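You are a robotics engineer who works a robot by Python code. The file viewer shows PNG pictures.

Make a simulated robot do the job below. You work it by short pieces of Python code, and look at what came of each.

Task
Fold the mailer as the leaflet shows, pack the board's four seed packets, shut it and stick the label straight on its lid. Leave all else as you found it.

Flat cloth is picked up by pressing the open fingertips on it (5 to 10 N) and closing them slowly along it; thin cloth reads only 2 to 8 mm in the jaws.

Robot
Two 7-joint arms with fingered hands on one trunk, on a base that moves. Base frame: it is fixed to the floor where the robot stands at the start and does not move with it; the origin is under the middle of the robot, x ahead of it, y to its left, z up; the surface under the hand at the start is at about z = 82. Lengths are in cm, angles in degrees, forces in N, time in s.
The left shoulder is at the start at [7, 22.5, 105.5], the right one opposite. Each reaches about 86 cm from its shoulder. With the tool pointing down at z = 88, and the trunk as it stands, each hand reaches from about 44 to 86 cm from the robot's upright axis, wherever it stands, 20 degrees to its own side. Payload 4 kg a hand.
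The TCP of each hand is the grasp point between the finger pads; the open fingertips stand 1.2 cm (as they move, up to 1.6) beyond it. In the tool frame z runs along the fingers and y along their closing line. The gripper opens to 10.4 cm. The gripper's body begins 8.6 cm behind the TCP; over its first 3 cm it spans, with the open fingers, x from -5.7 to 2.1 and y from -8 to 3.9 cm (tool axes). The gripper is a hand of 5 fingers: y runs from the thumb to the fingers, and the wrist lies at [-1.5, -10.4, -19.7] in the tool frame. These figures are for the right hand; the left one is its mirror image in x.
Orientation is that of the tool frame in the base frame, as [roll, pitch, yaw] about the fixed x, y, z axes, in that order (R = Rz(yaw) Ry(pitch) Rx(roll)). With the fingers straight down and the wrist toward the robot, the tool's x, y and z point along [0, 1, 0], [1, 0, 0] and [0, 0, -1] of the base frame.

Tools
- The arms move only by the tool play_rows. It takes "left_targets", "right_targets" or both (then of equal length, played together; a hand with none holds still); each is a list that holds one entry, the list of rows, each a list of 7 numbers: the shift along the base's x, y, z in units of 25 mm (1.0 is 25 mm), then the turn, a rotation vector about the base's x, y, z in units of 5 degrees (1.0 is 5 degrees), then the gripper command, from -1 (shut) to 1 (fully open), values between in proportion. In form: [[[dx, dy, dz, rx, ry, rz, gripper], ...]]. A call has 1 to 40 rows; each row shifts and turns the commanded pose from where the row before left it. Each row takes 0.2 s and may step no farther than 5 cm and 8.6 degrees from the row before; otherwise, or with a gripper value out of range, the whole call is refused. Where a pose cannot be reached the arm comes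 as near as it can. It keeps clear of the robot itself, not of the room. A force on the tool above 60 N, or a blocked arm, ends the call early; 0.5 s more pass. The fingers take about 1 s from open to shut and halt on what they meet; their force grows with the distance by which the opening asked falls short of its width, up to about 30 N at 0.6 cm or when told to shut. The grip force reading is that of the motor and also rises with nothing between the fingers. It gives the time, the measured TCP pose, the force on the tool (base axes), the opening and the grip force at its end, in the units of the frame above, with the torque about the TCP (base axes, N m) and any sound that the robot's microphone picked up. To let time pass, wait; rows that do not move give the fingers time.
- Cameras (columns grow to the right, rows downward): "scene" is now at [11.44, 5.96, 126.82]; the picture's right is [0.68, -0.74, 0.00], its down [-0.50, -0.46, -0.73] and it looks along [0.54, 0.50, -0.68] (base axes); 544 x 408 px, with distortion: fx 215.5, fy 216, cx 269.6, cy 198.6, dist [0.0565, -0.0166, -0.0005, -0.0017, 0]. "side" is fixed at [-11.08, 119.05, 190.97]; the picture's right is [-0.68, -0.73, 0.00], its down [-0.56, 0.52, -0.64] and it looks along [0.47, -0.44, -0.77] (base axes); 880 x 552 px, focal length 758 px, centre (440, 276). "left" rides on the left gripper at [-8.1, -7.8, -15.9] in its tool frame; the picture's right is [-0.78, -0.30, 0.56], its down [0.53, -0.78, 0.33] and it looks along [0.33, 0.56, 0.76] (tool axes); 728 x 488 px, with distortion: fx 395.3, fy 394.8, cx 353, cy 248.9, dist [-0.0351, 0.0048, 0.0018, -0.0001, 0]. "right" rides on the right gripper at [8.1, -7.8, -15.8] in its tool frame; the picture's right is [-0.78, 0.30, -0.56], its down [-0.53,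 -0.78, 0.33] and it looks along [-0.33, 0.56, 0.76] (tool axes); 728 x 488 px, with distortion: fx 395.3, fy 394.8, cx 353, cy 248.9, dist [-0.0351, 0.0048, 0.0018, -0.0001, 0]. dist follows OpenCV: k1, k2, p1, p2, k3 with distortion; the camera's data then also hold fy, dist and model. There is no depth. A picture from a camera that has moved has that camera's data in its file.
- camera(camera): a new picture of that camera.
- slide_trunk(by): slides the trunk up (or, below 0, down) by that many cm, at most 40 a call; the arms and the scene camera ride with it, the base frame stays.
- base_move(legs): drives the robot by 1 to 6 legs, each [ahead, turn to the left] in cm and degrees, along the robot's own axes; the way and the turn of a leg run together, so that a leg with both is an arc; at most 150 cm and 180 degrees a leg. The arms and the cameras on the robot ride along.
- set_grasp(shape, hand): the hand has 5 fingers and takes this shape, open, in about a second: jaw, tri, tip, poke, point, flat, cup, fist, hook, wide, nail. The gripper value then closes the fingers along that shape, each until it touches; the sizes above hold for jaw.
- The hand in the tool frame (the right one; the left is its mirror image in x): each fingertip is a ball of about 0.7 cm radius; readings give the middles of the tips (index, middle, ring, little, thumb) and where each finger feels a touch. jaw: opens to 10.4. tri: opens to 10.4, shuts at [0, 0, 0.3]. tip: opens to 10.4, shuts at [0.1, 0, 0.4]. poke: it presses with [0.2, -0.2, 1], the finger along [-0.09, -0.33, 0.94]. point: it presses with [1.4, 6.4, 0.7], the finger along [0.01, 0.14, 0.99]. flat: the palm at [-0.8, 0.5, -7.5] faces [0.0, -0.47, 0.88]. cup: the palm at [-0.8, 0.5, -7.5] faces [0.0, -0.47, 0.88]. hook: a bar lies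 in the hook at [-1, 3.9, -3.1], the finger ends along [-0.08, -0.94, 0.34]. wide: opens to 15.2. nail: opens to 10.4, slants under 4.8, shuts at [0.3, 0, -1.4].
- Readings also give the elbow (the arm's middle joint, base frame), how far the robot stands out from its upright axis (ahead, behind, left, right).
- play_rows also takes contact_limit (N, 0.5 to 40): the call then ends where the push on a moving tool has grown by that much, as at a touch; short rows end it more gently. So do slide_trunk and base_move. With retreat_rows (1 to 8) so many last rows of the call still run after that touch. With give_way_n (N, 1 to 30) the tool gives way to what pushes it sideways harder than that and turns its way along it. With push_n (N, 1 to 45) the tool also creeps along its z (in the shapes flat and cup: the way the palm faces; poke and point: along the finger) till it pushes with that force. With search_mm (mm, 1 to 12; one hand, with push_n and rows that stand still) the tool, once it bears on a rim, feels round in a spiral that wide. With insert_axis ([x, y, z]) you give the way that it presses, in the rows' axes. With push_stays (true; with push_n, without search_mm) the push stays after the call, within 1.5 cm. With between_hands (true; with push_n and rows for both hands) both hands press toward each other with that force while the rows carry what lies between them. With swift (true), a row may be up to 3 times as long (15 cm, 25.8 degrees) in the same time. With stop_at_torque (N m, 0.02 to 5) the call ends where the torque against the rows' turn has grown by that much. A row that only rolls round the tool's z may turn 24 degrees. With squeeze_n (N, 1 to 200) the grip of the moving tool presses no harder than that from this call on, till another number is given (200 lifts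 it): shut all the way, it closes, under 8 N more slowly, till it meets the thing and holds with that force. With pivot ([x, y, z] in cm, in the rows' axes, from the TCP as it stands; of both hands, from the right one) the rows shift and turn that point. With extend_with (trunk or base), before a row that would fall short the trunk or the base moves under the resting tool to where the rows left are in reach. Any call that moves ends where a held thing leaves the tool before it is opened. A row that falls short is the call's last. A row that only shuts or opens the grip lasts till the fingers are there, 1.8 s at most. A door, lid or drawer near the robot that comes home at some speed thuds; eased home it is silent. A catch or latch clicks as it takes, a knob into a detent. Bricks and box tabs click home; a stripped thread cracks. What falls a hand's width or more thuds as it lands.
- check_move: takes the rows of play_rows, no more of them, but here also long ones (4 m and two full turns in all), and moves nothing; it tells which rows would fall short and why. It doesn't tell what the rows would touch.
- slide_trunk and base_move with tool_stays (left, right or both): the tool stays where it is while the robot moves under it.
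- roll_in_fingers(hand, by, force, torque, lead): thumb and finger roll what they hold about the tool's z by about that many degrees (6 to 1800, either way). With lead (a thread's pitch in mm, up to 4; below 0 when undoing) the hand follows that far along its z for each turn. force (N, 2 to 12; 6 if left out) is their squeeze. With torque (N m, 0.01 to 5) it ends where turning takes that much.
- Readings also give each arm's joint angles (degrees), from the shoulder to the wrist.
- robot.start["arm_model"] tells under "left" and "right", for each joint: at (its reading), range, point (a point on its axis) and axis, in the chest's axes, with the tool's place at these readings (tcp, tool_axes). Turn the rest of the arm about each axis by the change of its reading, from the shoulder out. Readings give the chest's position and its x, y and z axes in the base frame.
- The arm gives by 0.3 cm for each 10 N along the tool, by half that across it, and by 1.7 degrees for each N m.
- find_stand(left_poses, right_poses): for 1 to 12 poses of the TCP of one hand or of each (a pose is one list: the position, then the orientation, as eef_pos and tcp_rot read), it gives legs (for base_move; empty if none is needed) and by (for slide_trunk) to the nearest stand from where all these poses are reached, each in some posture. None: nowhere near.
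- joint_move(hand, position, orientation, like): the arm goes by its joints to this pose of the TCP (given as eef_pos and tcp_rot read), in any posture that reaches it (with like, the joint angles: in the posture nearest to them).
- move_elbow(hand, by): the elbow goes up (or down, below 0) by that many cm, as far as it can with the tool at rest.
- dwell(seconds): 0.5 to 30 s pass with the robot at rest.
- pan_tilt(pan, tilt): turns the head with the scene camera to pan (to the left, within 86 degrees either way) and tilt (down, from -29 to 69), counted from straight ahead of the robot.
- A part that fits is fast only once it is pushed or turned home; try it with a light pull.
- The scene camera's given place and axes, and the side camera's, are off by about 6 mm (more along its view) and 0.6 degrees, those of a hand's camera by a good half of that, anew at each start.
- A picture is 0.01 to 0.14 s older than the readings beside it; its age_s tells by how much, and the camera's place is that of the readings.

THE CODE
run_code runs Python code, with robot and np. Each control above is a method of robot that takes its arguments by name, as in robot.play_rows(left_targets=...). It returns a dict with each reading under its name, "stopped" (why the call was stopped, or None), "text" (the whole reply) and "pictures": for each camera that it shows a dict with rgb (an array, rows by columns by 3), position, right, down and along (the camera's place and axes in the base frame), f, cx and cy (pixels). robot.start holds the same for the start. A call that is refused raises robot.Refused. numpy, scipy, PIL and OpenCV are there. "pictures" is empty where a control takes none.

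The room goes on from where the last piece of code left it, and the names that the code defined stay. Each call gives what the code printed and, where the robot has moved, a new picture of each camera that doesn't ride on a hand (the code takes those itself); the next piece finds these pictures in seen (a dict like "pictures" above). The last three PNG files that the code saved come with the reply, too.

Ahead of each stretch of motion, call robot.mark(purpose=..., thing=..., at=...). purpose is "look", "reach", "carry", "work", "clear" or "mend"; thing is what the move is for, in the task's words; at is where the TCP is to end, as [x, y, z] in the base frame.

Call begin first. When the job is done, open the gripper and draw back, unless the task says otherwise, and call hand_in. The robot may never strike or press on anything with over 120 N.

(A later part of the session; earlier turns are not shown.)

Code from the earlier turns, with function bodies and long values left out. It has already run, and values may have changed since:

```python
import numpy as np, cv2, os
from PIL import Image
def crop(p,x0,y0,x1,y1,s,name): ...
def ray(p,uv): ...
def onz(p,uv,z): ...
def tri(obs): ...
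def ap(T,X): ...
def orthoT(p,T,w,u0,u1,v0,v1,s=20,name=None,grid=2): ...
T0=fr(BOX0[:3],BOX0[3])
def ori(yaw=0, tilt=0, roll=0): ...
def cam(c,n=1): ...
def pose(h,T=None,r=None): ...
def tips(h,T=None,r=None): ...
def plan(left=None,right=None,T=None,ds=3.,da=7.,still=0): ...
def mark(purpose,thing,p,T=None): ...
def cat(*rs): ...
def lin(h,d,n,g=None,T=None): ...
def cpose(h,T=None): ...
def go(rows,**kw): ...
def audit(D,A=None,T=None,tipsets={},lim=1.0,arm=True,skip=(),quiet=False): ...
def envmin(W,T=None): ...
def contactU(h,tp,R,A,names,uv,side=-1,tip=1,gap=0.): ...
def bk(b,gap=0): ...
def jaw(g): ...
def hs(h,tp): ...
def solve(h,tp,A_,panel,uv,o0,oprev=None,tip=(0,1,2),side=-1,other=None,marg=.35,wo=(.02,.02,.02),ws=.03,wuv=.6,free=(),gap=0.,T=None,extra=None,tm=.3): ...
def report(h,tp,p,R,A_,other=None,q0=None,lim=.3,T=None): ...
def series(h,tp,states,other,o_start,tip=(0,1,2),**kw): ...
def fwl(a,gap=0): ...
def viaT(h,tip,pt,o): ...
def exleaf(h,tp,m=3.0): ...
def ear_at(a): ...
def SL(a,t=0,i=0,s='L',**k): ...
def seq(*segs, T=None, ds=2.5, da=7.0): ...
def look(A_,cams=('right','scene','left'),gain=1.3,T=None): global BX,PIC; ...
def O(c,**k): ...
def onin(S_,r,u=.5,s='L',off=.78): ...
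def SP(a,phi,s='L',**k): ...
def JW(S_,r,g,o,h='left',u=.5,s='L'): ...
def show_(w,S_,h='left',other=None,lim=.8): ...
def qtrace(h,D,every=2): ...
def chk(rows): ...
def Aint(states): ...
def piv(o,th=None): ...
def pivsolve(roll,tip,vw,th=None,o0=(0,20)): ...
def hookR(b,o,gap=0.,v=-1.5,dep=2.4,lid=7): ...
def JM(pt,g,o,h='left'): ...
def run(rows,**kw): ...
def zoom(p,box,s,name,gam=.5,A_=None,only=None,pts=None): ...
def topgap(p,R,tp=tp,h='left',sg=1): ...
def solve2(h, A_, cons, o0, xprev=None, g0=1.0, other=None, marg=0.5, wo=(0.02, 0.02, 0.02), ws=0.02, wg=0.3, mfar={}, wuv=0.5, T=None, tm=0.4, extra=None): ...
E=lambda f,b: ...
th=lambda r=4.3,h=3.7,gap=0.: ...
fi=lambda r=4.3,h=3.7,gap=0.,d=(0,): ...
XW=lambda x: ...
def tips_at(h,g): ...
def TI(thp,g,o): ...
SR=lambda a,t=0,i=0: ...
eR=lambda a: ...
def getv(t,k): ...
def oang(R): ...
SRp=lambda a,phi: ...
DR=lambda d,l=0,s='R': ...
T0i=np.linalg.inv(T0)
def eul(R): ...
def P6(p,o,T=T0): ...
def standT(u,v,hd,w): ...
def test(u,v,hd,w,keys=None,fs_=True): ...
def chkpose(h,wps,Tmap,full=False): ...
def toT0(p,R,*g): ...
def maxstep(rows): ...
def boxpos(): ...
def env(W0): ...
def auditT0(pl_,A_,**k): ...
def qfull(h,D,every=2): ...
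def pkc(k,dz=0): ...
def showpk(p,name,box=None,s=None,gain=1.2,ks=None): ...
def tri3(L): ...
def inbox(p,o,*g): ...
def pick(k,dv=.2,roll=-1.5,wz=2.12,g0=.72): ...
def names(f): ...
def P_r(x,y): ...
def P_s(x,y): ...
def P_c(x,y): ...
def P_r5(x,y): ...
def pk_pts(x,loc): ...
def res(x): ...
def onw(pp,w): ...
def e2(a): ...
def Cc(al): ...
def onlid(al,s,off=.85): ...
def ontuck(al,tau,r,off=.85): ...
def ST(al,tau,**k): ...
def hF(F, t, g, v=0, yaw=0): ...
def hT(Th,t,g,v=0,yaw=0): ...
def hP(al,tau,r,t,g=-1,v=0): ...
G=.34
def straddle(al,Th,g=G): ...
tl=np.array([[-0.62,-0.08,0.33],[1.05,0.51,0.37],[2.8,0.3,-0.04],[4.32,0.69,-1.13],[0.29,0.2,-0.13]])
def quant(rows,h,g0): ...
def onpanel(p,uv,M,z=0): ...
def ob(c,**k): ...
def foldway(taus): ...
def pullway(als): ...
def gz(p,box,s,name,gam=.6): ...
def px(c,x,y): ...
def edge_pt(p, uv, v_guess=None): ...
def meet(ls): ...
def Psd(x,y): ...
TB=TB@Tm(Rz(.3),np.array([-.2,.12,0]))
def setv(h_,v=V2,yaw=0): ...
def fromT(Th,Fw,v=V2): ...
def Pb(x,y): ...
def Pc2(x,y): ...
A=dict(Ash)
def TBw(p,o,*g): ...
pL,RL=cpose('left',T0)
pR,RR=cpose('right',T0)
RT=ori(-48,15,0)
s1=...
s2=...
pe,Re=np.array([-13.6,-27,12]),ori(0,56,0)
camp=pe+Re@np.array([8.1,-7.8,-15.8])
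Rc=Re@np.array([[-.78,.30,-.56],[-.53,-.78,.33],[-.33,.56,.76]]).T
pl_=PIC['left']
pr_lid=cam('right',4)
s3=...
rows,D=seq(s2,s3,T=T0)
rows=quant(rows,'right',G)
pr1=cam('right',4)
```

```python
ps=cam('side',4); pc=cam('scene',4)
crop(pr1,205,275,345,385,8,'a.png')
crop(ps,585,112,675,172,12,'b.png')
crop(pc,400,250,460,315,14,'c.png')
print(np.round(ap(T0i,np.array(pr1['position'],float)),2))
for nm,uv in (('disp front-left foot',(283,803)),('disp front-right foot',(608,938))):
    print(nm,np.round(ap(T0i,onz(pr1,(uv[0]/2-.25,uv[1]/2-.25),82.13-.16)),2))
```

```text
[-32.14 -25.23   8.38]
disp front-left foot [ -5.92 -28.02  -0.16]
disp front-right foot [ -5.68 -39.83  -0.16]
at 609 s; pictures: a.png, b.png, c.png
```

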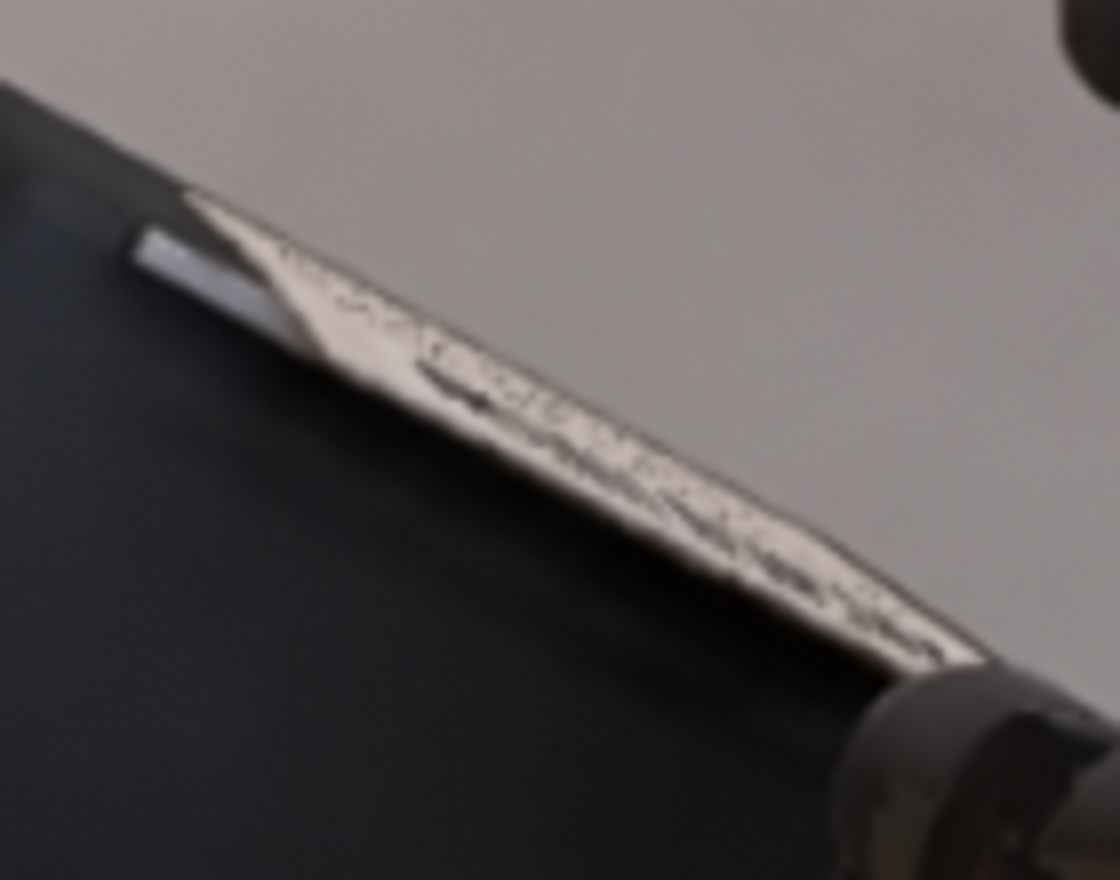

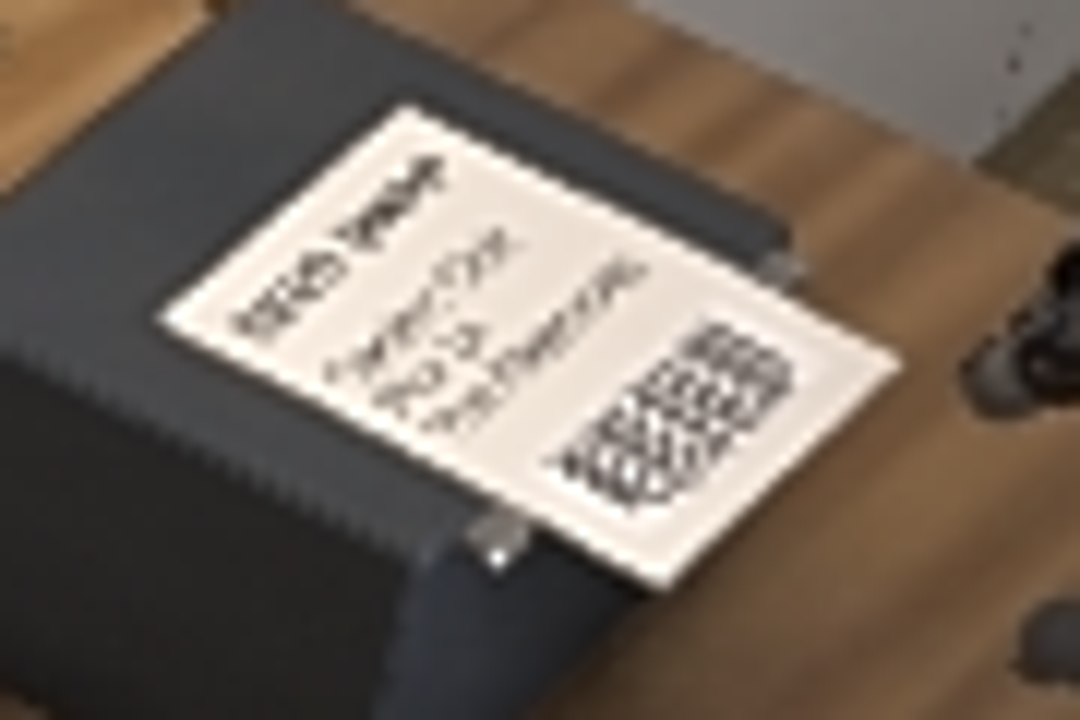

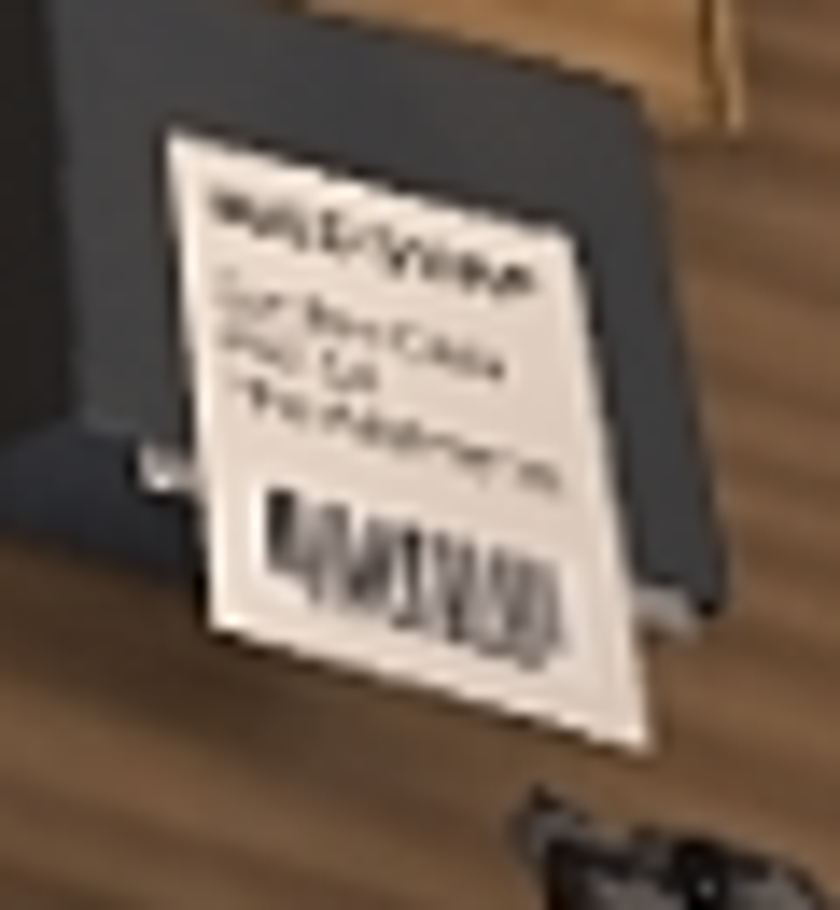

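```python
def Q(p,x0,y0,s): return lambda x,y:(p,(x0+(x+.5)/s-.5,y0+(y+.5)/s-.5))
qr,qs,qc=Q(pr1,205,275,8),Q(ps,585,112,12),Q(pc,400,250,14)
LBL={}
for nm,obs in [('FL',[qr(185,192),qs(155,320),qc(166,130)]),('NL',[qr(325,358),qs(665,592),qc(212,628)]),('FR',[qr(810,525),qs(408,100),qc(568,232)]),('NR',[qs(905,365),qc(650,750)]),('barL',[qr(140,245),qs(490,550),qc(150,475)])]:
    X,rs=tri(obs); LBL[nm]=ap(T0i,X); s=''
    if len(obs)==3: s=[np.round(ap(T0i,tri([obs[0],o])[0]),2).tolist() for o in obs[1:]]
    print(nm,np.round(LBL[nm],2),[np.round(x,1).tolist() for x in rs],s)
# near edge in the hand camera, at u of the near-left corner
for xy in ((325,358),(600,510),(890,675)):
    p,uv=qr(*xy); o=ap(T0i,np.array(p['position'],float)); d=T0i[:3,:3]@ray(p,np.array(uv)); print(np.round(o+d*(-9.5-o[0])/d[0],2))
print(np.round(tips('right',T0),2).tolist())
for nm,obs in [('thumb',[qs(1050,650),(pr1,(641/2,745/2))]),('index',[qs(1000,380),(pr1,(698/2,553/2)),qc(550,825)])]: print(nm,np.round(ap(T0i,tri(obs)[0]),2))
```

```text
FL [  0.62 -30.03   7.18] [[-0.7, -0.5], [-0.6, 0.0], [0.5, 0.5]] [[0.51, -30.09, 7.19], [0.76, -30.03, 7.13]]
NL [ -9.56 -30.     7.05] [[-0.1, -0.3], [-0.7, -0.1], [0.3, 0.6]] [[-9.69, -30.01, 7.06], [-9.42, -30.01, 7.01]]
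FR [  0.53 -37.59   7.37] [[0.3, -0.7], [-1.0, 0.3], [0.6, 0.6]] [[0.4, -37.63, 7.39], [0.72, -37.59, 7.28]]
NR [ -9.64 -37.37   7.39] [[-0.7, -0.4], [0.1, 0.7]] 
barL [ -6.84 -29.     7.01] [[1.9, -0.2], [-0.5, 0.0], [-0.2, 0.3]] [[-6.93, -28.96, 7.01], [-6.74, -29.0, 6.97]]
[ -9.5  -30.03   7.03]
[ -9.5  -32.33   7.02]
[ -9.5  -34.95   6.97]
[[-13.29, -32.89, 11.98], [-13.18, -34.58, 11.92], [-13.42, -36.24, 12.19], [-14.61, -37.81, 12.78], [-15.36, -33.48, 7.14]]
thumb [-15.18 -33.09   6.94]
index [-12.95 -32.81  11.7 ]
at 609 s; pictures: none, as the robot has not moved
```

```python
Rl=ori(-.3,80,0); pl0=np.array([-8.35,-33.8,7.25])-Rl@np.array([0,0,.3])
rows,D=plan(right=[((-12.2,-33.75,8.0),ori(-.3,77,0)),(pl0+np.array([-1.3,0,.1]),Rl),(pl0,Rl)],T=T0,ds=1.5,da=6)
bad=audit(D,A,lim=1.0,tipsets={'right':jaw(-.3)}); print(chk(rows),qtrace('right',D,2))
r=go(rows)
print(np.round(pose('right',T0)[0],2),oang(pose('right',T0)[1]),np.round(tips('right',T0),2).tolist())
pr=cam('right',3); ps=cam('side',3)
crop(pr,240,220,480,430,5,'a.png'); crop(ps,585,100,705,180,9,'b.png')
```

```text
rows 5 {}
every row is in reach [[-42, -46, -106, -103, 154], [-34, -47, -108, -107, 159], [-28, -47, -109, -108, 162]]
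t 611.0 stopped: None
  left tcp [ 2.57  7.4  10.38] F [ 0.1 -0.3 -0.2] gap 0.0 gripF 29.6 q [73, 15, -116, 82, 59, -4, 20]
  right tcp [ -5.51 -33.11   7.32] F [-0.3 -0.  -0.1] gap 3.58 gripF 0.0 q [-29, 44, -44, 70, -110, -104, 163]
  >> right joints allow a turn about the tool's z of: [10.0, -320.0]
[ -8.77 -33.8    7.32] [-0. 79.  0.] [[-7.98, -33.21, 9.73], [-7.86, -34.9, 9.69], [-8.17, -36.56, 9.9], [-9.45, -38.13, 10.22], [-9.01, -33.78, 4.56]]
at 611 s; pictures: scene, side, a.png, b.png
```

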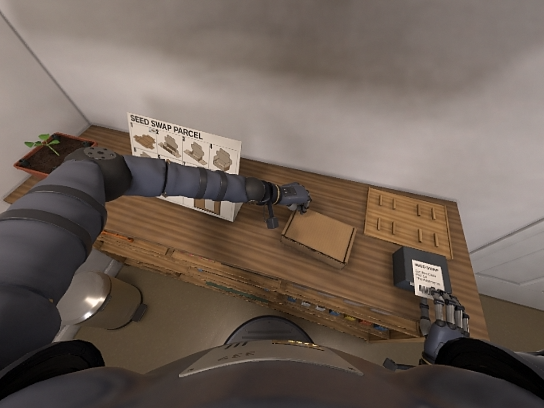

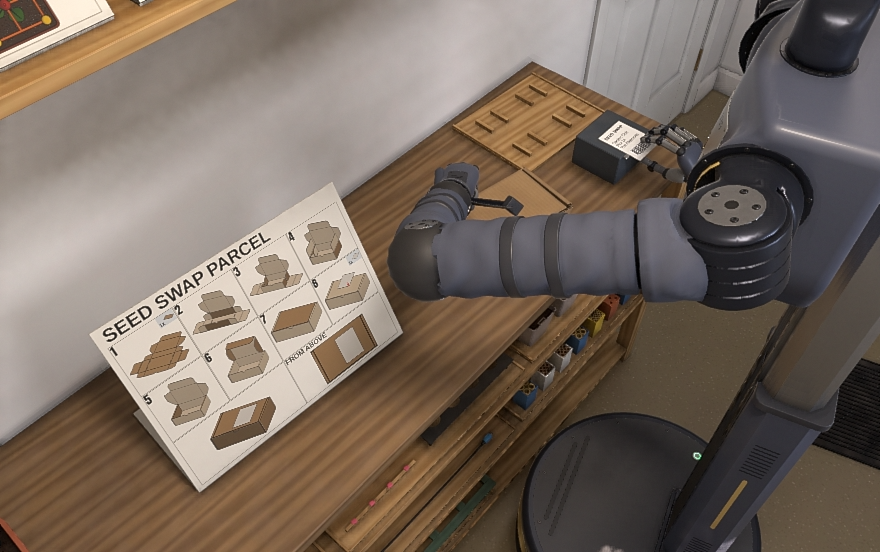

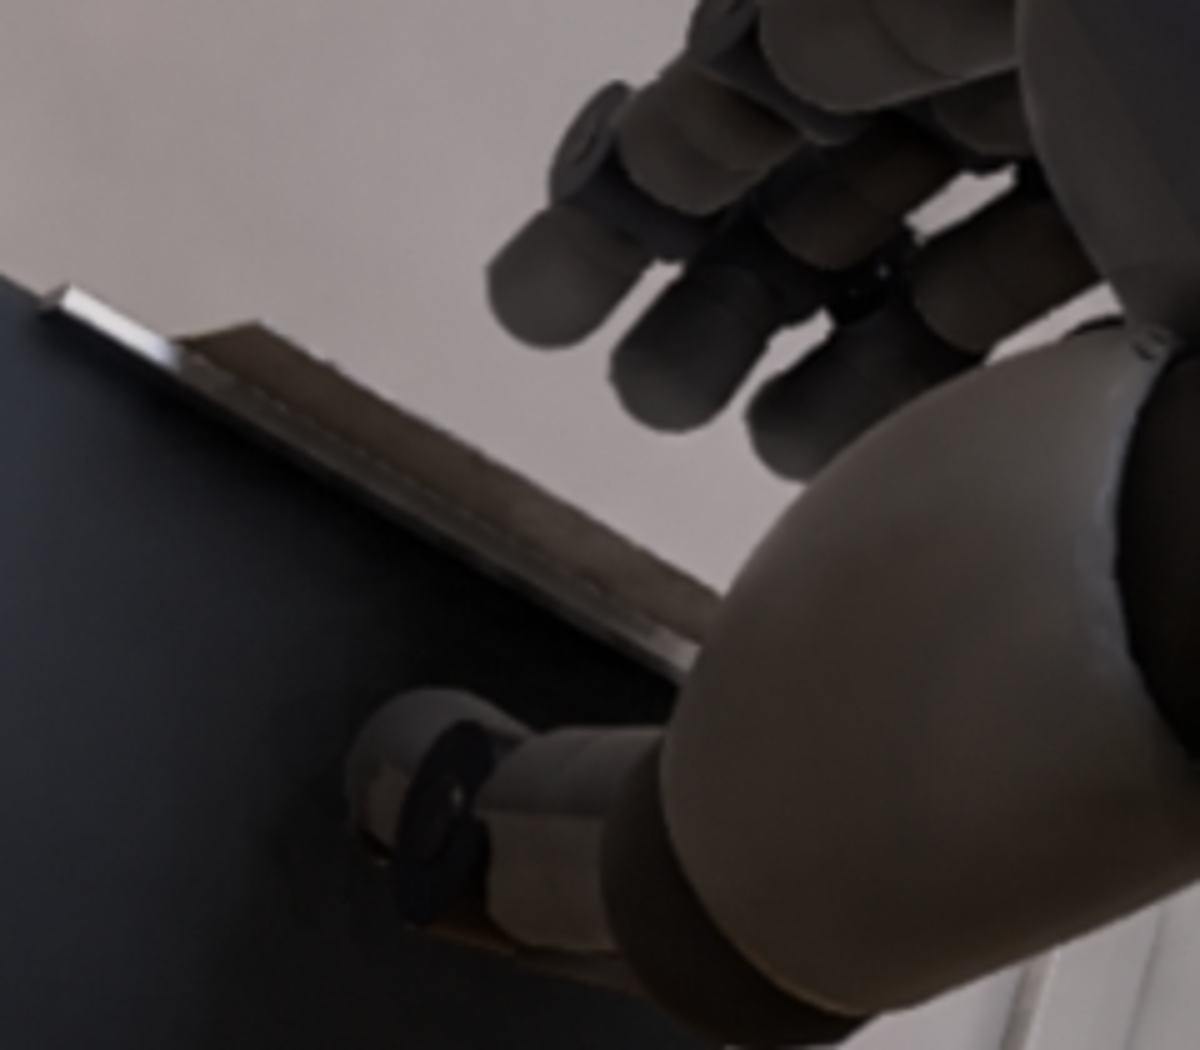

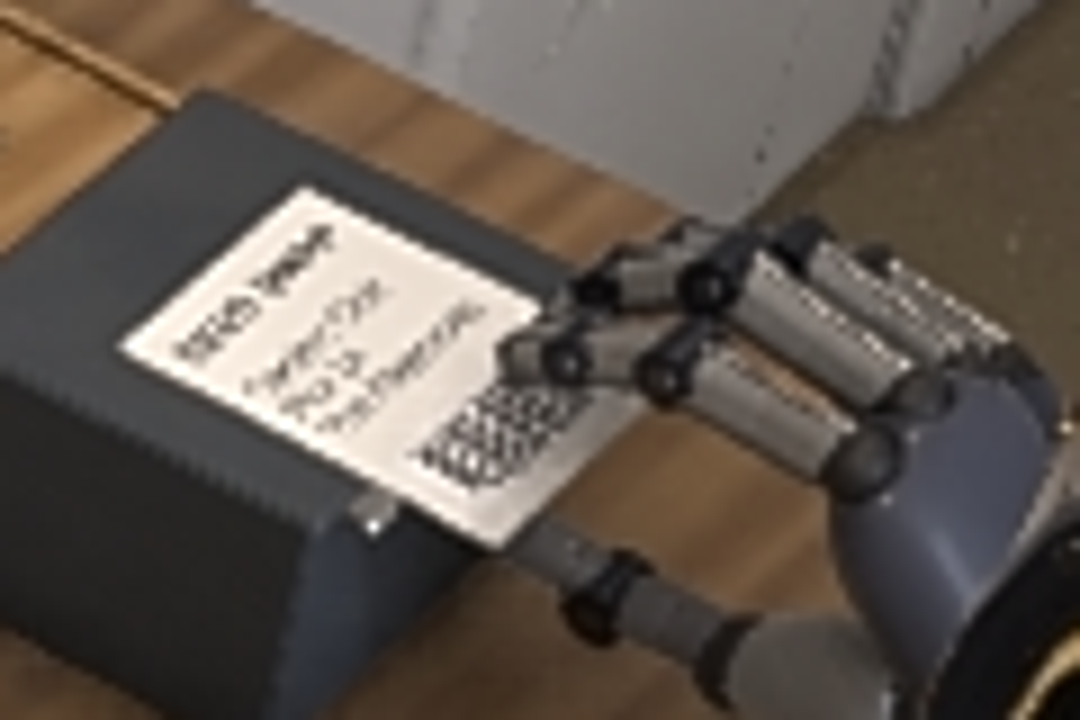

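```python
X,rs=tri([qr(325,358),Q(pr,240,220,5)(256,320)]); NL=ap(T0i,X); print(np.round(NL,2),rs)
assert abs(NL[0]+9.55)<.5 and abs(NL[2]-7.05)<.4
r=run(cat(lin('right',(.15,0,0),1,g=-.55,T=T0),lin('right',(0,0,0),4,g=-1,T=T0)))
print(np.round(tips('right',T0),2).tolist())
pr=cam('right',3); crop(pr,240,220,480,430,5,'a.png')
mark('carry','label',(-3.7,-2,9.4))
p,R=cpose('right',T0)
rows,D=plan(right=[(p+np.array([-.1,0,1.0]),R),(p+np.array([-.5,0,2.6]),R)],T=T0,ds=.9)
r=go(rows,contact_limit=4)
pr=cam('right',3); ps=cam('side',3)
crop(pr,200,220,480,460,4,'b.png'); crop(ps,585,100,705,180,9,'c.png')
```

```text
[ -9.31 -30.07   7.02] [array([-0.1, -0.1]), array([0.1, 0.1])]
t 613.1 stopped: None
  left tcp [ 2.52  7.42 10.4 ] F [0.9 0.3 0.4] gap 0.0 gripF 30.2 q [73, 16, -116, 82, 59, -4, 20]
  right tcp [ -5.24 -33.15   7.32] F [ 1.3 -1.3  2.5] gap 0.0 gripF 30.4 q [-28, 44, -44, 70, -110, -104, 163]
  >> left_mean force: [-0.1, -0.21, 0.14] | right_mean force: [0.61, 0.23, 2.63] | right_touch: [[0.59, 0.25, 0.38], [-0.99, 0.17, 0.46], [-2.85, 0.11, 0.19], -, [0.07, 0.12, 0.07]] | right joints allow a turn about the tool's z of: [10.0, -320.0]
[[-8.1, -33.22, 7.81], [-8.15, -34.88, 7.89], [-8.31, -36.7, 7.77], [-9.61, -38.18, 8.0], [-8.43, -33.91, 6.98]]
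t 614.6 stopped: None
  left tcp [ 2.53  7.4  10.4 ] F [-0.6  0.2  0.7] gap 0.0 gripF 30.1 q [73, 16, -116, 82, 59, -4, 20]
  right tcp [ -5.83 -33.28   9.91] F [-0.3  1.  -0.1] gap 0.0 gripF 29.8 q [-32, 48, -43, 78, -109, -105, 159]
  >> right_touch: [[0.6, 0.25, 0.32], [-1.07, 0.19, 0.36], -, -, [0.03, 0.24, 0.2]] | right joints allow a turn about the tool's z of: [20.0, -310.0]
at 615 s; pictures: scene, side, a.png, b.png, c.png
```

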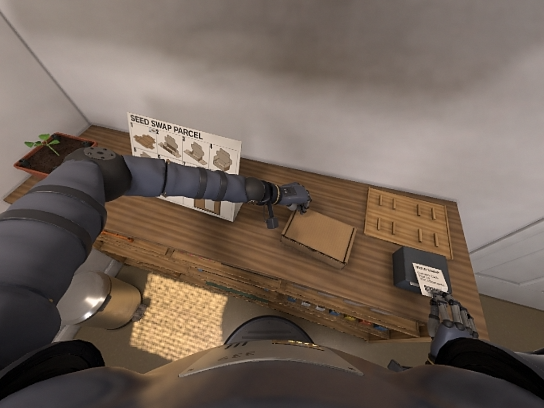

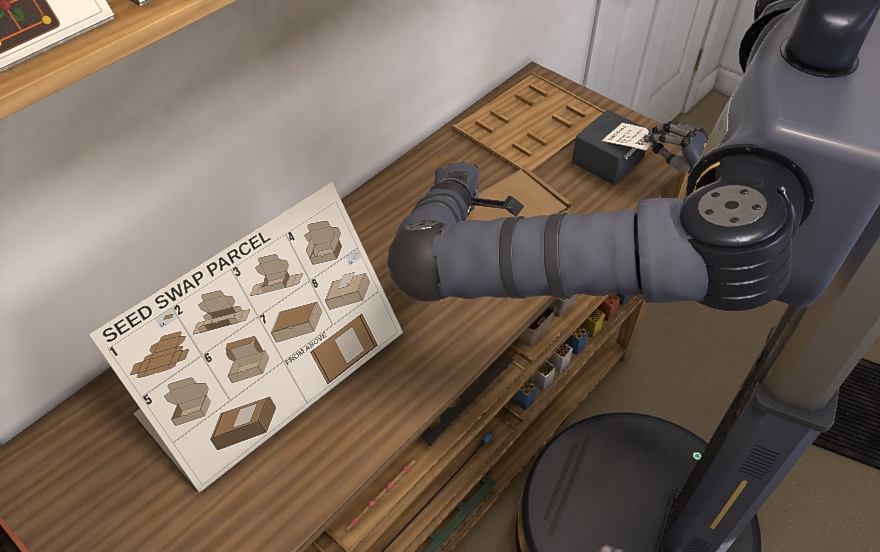

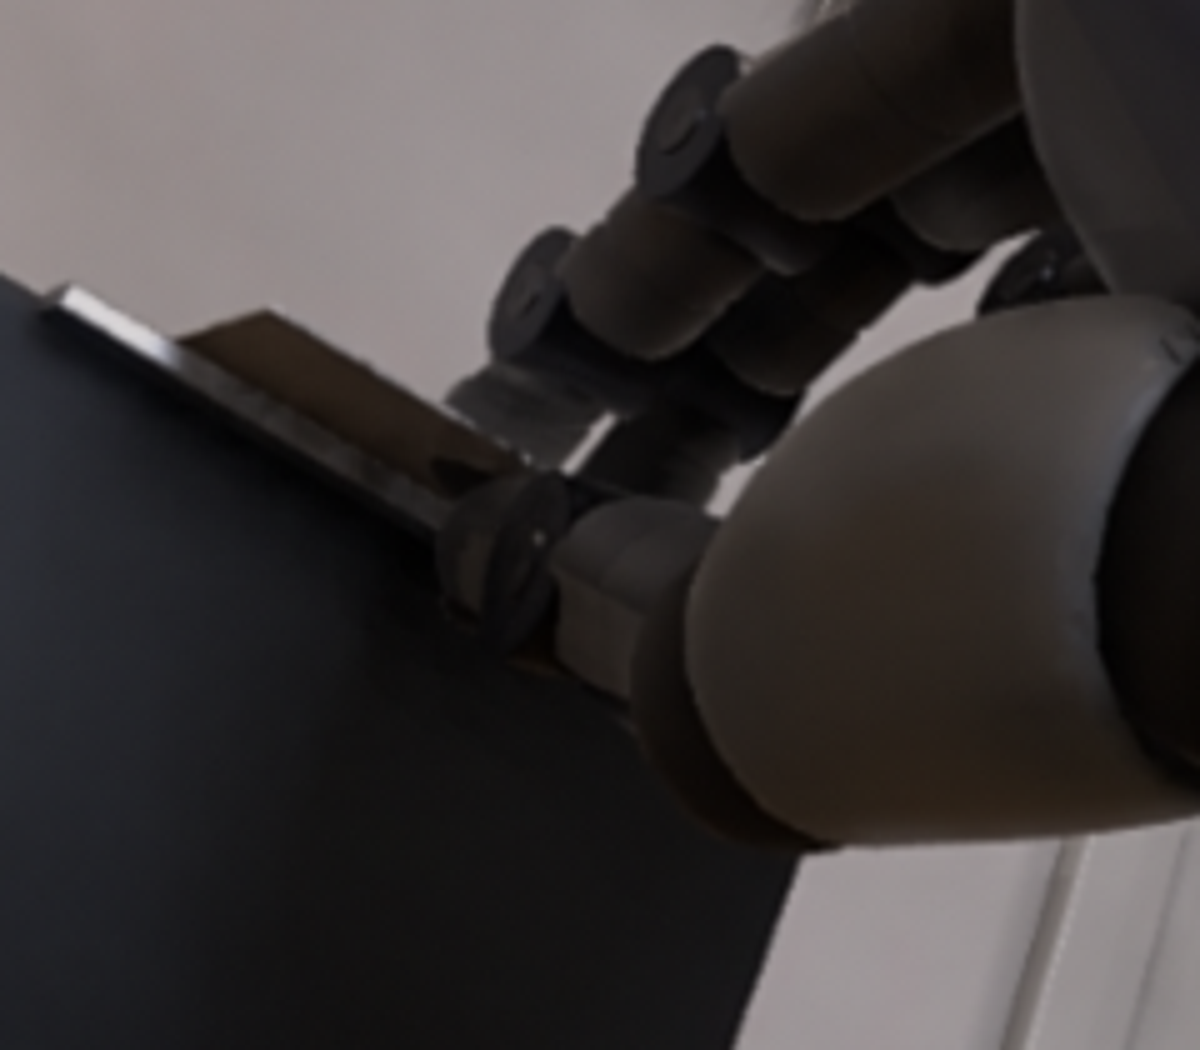

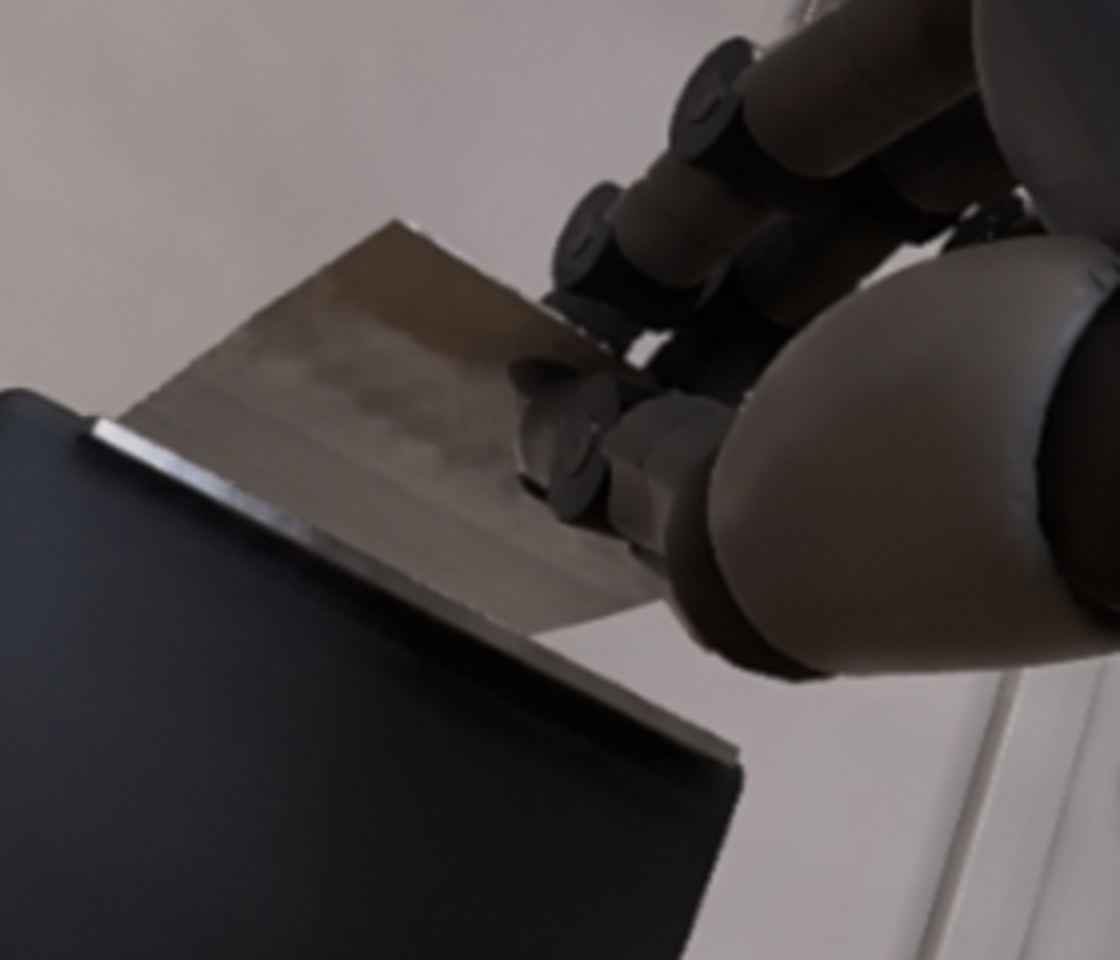

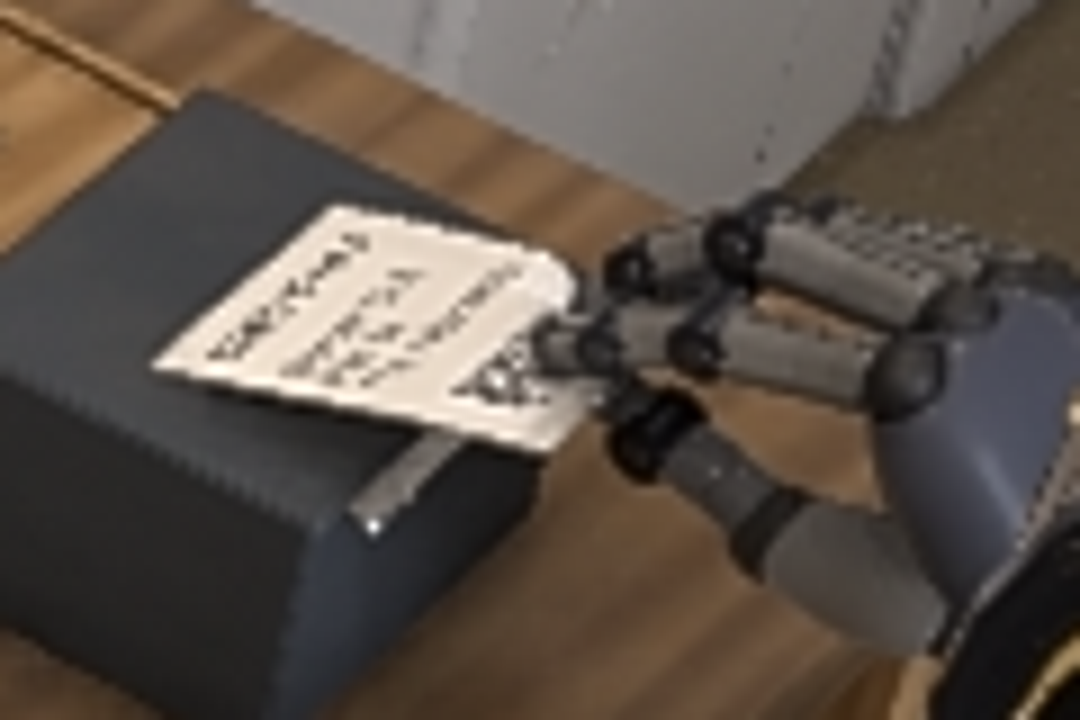

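```python
rows,D=plan(right=[((-9.4,-33.6,12.5),ori(-.3,80,0)),((-9.4,-31.5,14.6),ori(-1,79,0))],T=T0,ds=1.5)
print(chk(rows))
r=go(rows)
pr=cam('right',3); ps=cam('side',3); pc=cam('scene',3); pl_=cam('left',3)
crop(pr,200,220,480,460,4,'a.png'); crop(ps,575,90,695,170,9,'b.png'); crop(pc,385,240,485,340,10,'c.png')
print(np.round(pose('right',T0)[0],2),oang(pose('right',T0)[1]))
```

```text
every row is in reach
t 615.9 stopped: None
  left tcp [ 2.52  7.4  10.39] F [-0.6  0.5  0.7] gap 0.0 gripF 30.1 q [73, 16, -116, 82, 59, -4, 20]
  right tcp [ -6.52 -30.93  14.51] F [-0.6 -0.2  0. ] gap 0.0 gripF 30.0 q [-38, 54, -42, 94, -108, -104, 149]
  >> right_touch: [[0.66, 0.23, 0.27], [-0.91, 0.25, 0.34], -, -, [-0.01, 0.19, 0.19]] | right joints allow a turn about the tool's z of: [30.0, -300.0]
[ -9.38 -31.48  14.51] [-1. 78.  0.]
at 616 s; pictures: scene, side, a.png, b.png, c.png
```

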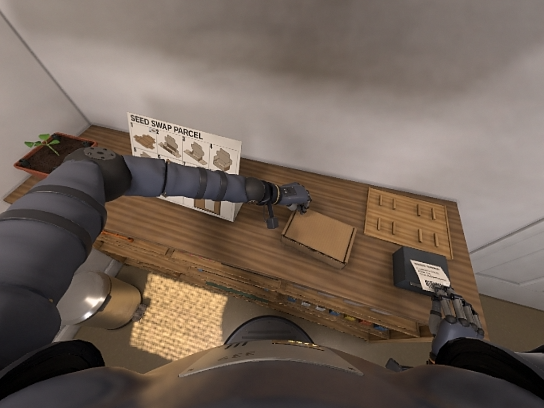

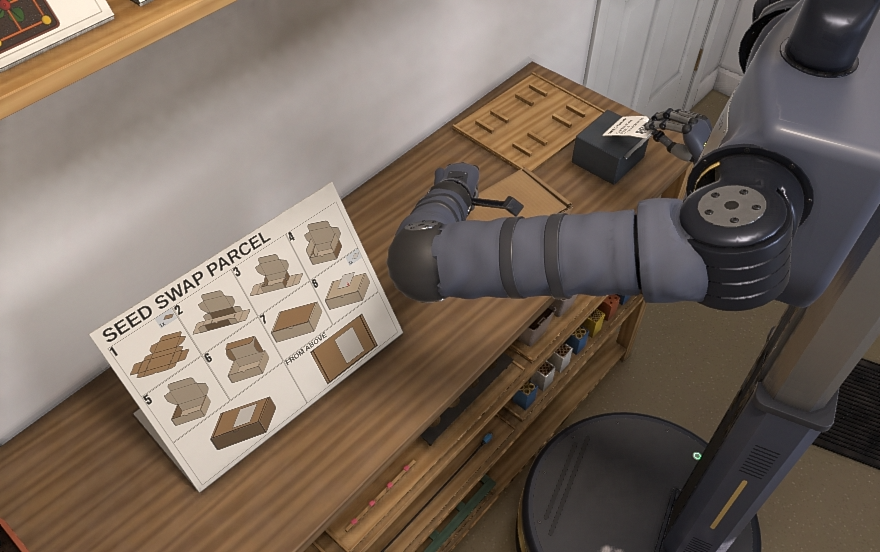

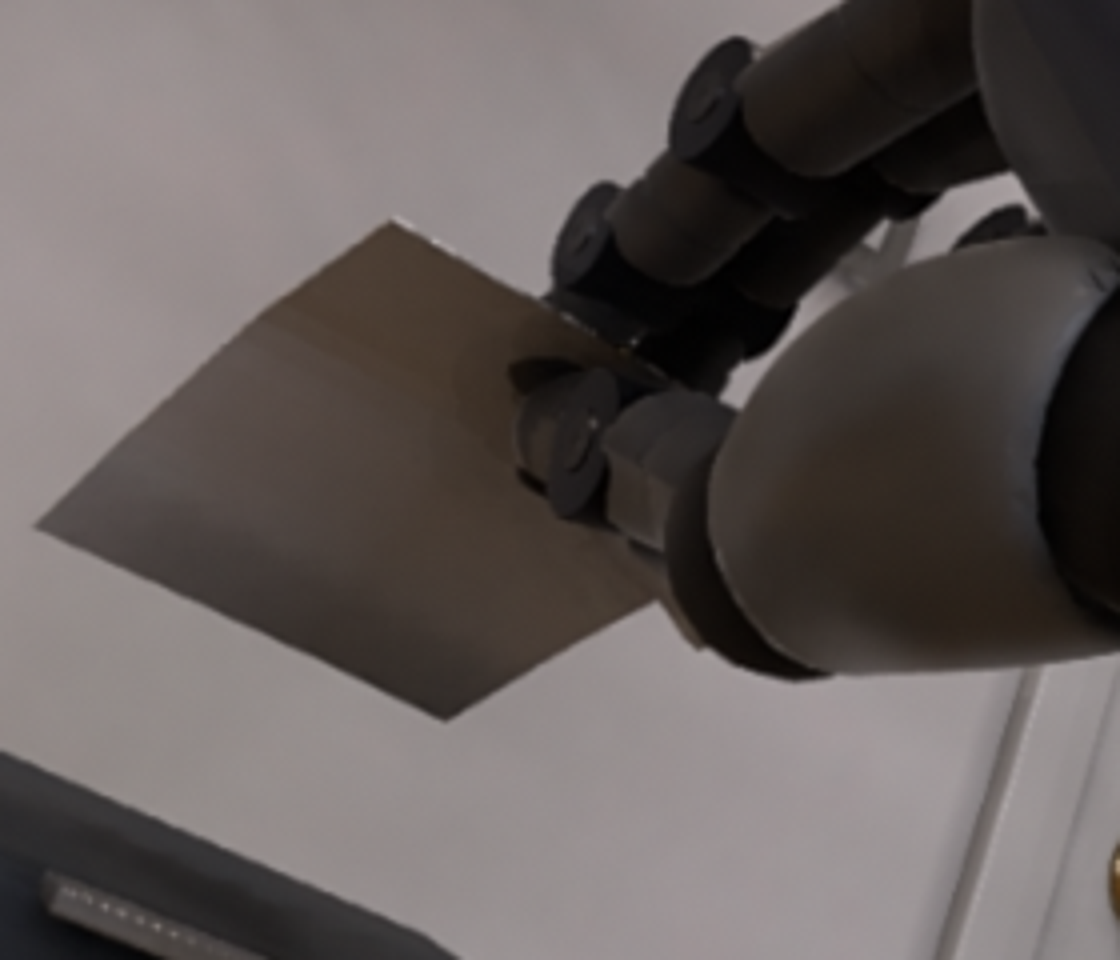

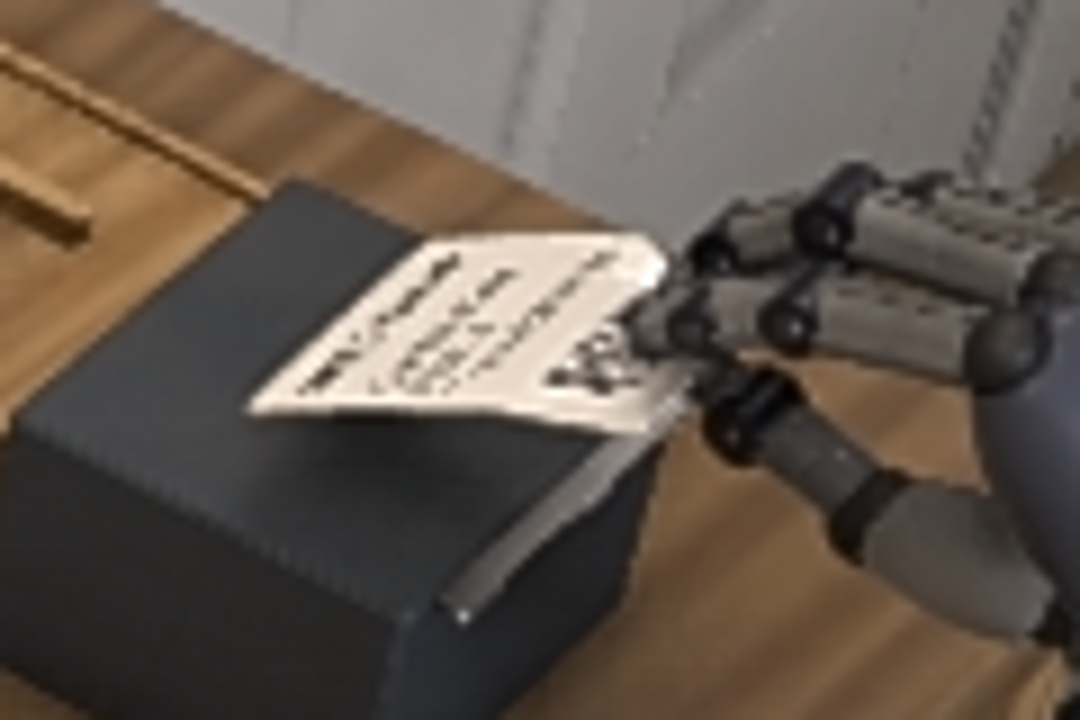

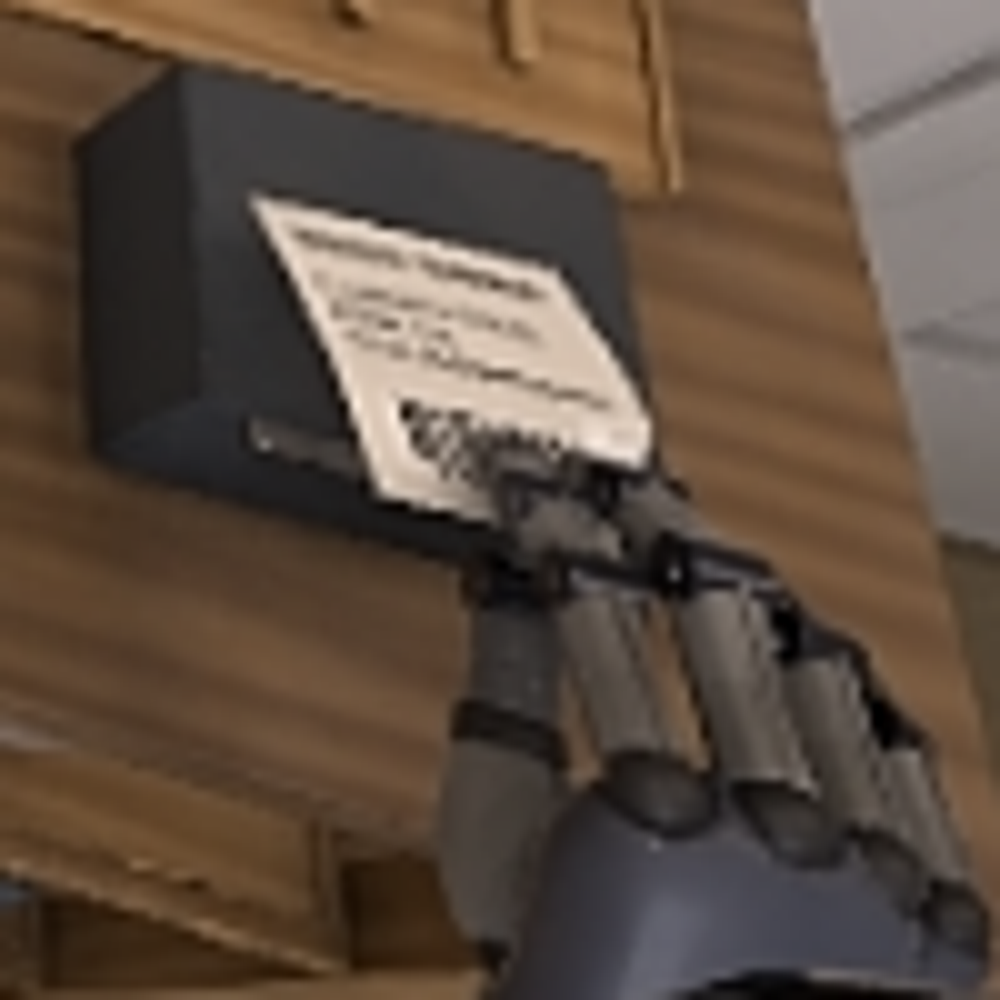

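```python
qr,qs,qc=Q(pr,200,220,4),Q(ps,575,90,9),Q(pc,385,240,10)
pt_,Rt_=pose('right',T0); LT={}
# side and scene cameras sit a little off the hand's: take out the offsets seen on the label at rest
offs={'side':np.array([-.6,0.]),'scene':np.array([.45,.55])}
def fx(o,c): return (o[0],tuple(np.array(o[1])+offs[c]))
for nm,obs in [('FL',[qr(35,525),qs(245,412),qc(248,197)]),('FR',[qr(445,720),qs(428,238),qc(555,265)]),('NL',[qr(392,217),qs(645,432),qc(380,495)]),('ML',[qr(245,328),qs(480,412),qc(345,395)])]:
    obs=[obs[0],fx(obs[1],'side'),fx(obs[2],'scene')]
    X,rs=tri(obs); X=ap(T0i,X); LT[nm]=Rt_.T@(X-pt_); print(nm,np.round(X,2),'rel',np.round(X-pt_,2),'tool',np.round(LT[nm],2),[np.round(x,1).tolist() for x in rs])
print('far edge',np.round(LT['FL']-LT['FR'],2),np.linalg.norm(LT['FL']-LT['FR']),'left edge',np.linalg.norm(LT['FL']-LT['ML'])+np.linalg.norm(LT['ML']-LT['NL']))
e=Rt_@(LT['FL']-LT['FR']); print('far edge yaw',np.degrees(np.arctan2(-e[0],e[1])),'roll',np.degrees(np.arctan2(e[2],e[1])))
e=Rt_@(LT['FL']-LT['NL']); print('left edge yaw',np.degrees(np.arctan2(e[1],e[0])),'slope',np.degrees(np.arctan2(e[2],e[0])))
print(np.round(tips('right',T0)-pt_,2).tolist())
```

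```text
FL [ -1.39 -27.7   10.54] rel [ 7.99  3.78 -3.97] tool [ 3.91 -2.3   8.56] [[-1.7, 0.3], [0.2, -0.2], [0.2, 0.0]]
FR [ -1.16 -35.32  10.71] rel [ 8.22 -3.85 -3.8 ] tool [-3.71 -2.05  8.87] [[-0.1, 0.1], [-0.1, -0.1], [-0.1, 0.1]]
NL [-10.42 -27.81  14.77] rel [-1.04  3.67  0.26] tool [ 3.65  0.03 -1.13] [[1.6, -0.4], [-0.4, 0.3], [0.0, 0.1]]
ML [ -7.2  -27.77  13.49] rel [ 2.18  3.7  -1.02] tool [ 3.74 -0.58  2.28] [[1.1, 1.0], [2.1, 0.6], [-1.0, -1.8]]
far edge [ 7.62 -0.26 -0.31] 7.633803644680495 left edge 9.978047900316424
far edge yaw 1.7185299720632865 roll -1.3219697937605497
left edge yaw 0.7164616278785082 slope -25.123378111779296
[[0.53, 0.6, 0.54], [0.51, -0.97, 0.59], [-0.3, -2.74, -0.18], [-1.14, -4.28, 0.69], [0.1, -0.01, -0.18]]
at 616 s; pictures: none, as the robot has not moved
```

```python
YL=-1.5
way=[((-8,-25,14.6),ori(-4,78,0)),((-4.8,-14,13.6),ori(-9,76,0)),inbox((-3.0,-3.5,12.4),(YL,75,0)),inbox((-2.9,-2.0,11.6),(YL,75,0))]
rows,D=plan(right=way,T=T0,ds=2.6,da=5)
bad=audit(D,A,lim=2.0); print(chk(rows),qtrace('right',D,3))
r=go(rows)
pr=cam('right',4); pc=cam('scene',4); pl_=cam('left',4); ps=cam('side',2)
Image.fromarray(cv2.resize(np.clip(pl_['rgb']*1.15,0,255).astype('uint8'),None,fx=2,fy=2,interpolation=cv2.INTER_CUBIC)).save('a.png')
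crop(pr,120,200,520,488,3,'b.png'); crop(pc,270,195,370,285,11,'c.png')
print(np.round(pose('right',TB)[0],2),oang(pose('right',TB)[1]))
```

```text
rows 12 {}
every row is in reach [[-37, -42, -109, -105, 149], [-31, -45, -110, -99, 136], [-24, -48, -111, -94, 126], [-16, -50, -111, -91, 118], [-8, -53, -110, -90, 115]]
t 618.8 stopped: None
  left tcp [ 2.54  7.45 10.37] F [ 0.7  0.3 -1. ] gap 0.0 gripF 29.8 q [73, 16, -116, 82, 59, -4, 20]
  right tcp [-2.85 -2.03 11.78] F [0.  0.9 0.1] gap 0.0 gripF 30.1 q [-10, 15, -49, 85, -113, -87, 116]
  >> right_touch: [[0.66, 0.32, 0.29], [-1.2, 0.16, 0.31], -, -, [0.02, 0.18, 0.23]] | right joints allow a turn about the tool's z of: [80.0, -200.0]
[-2.85 -2.03 11.78] [-2. 74.  0.]
at 619 s; pictures: scene, side, a.png, b.png, c.png
```

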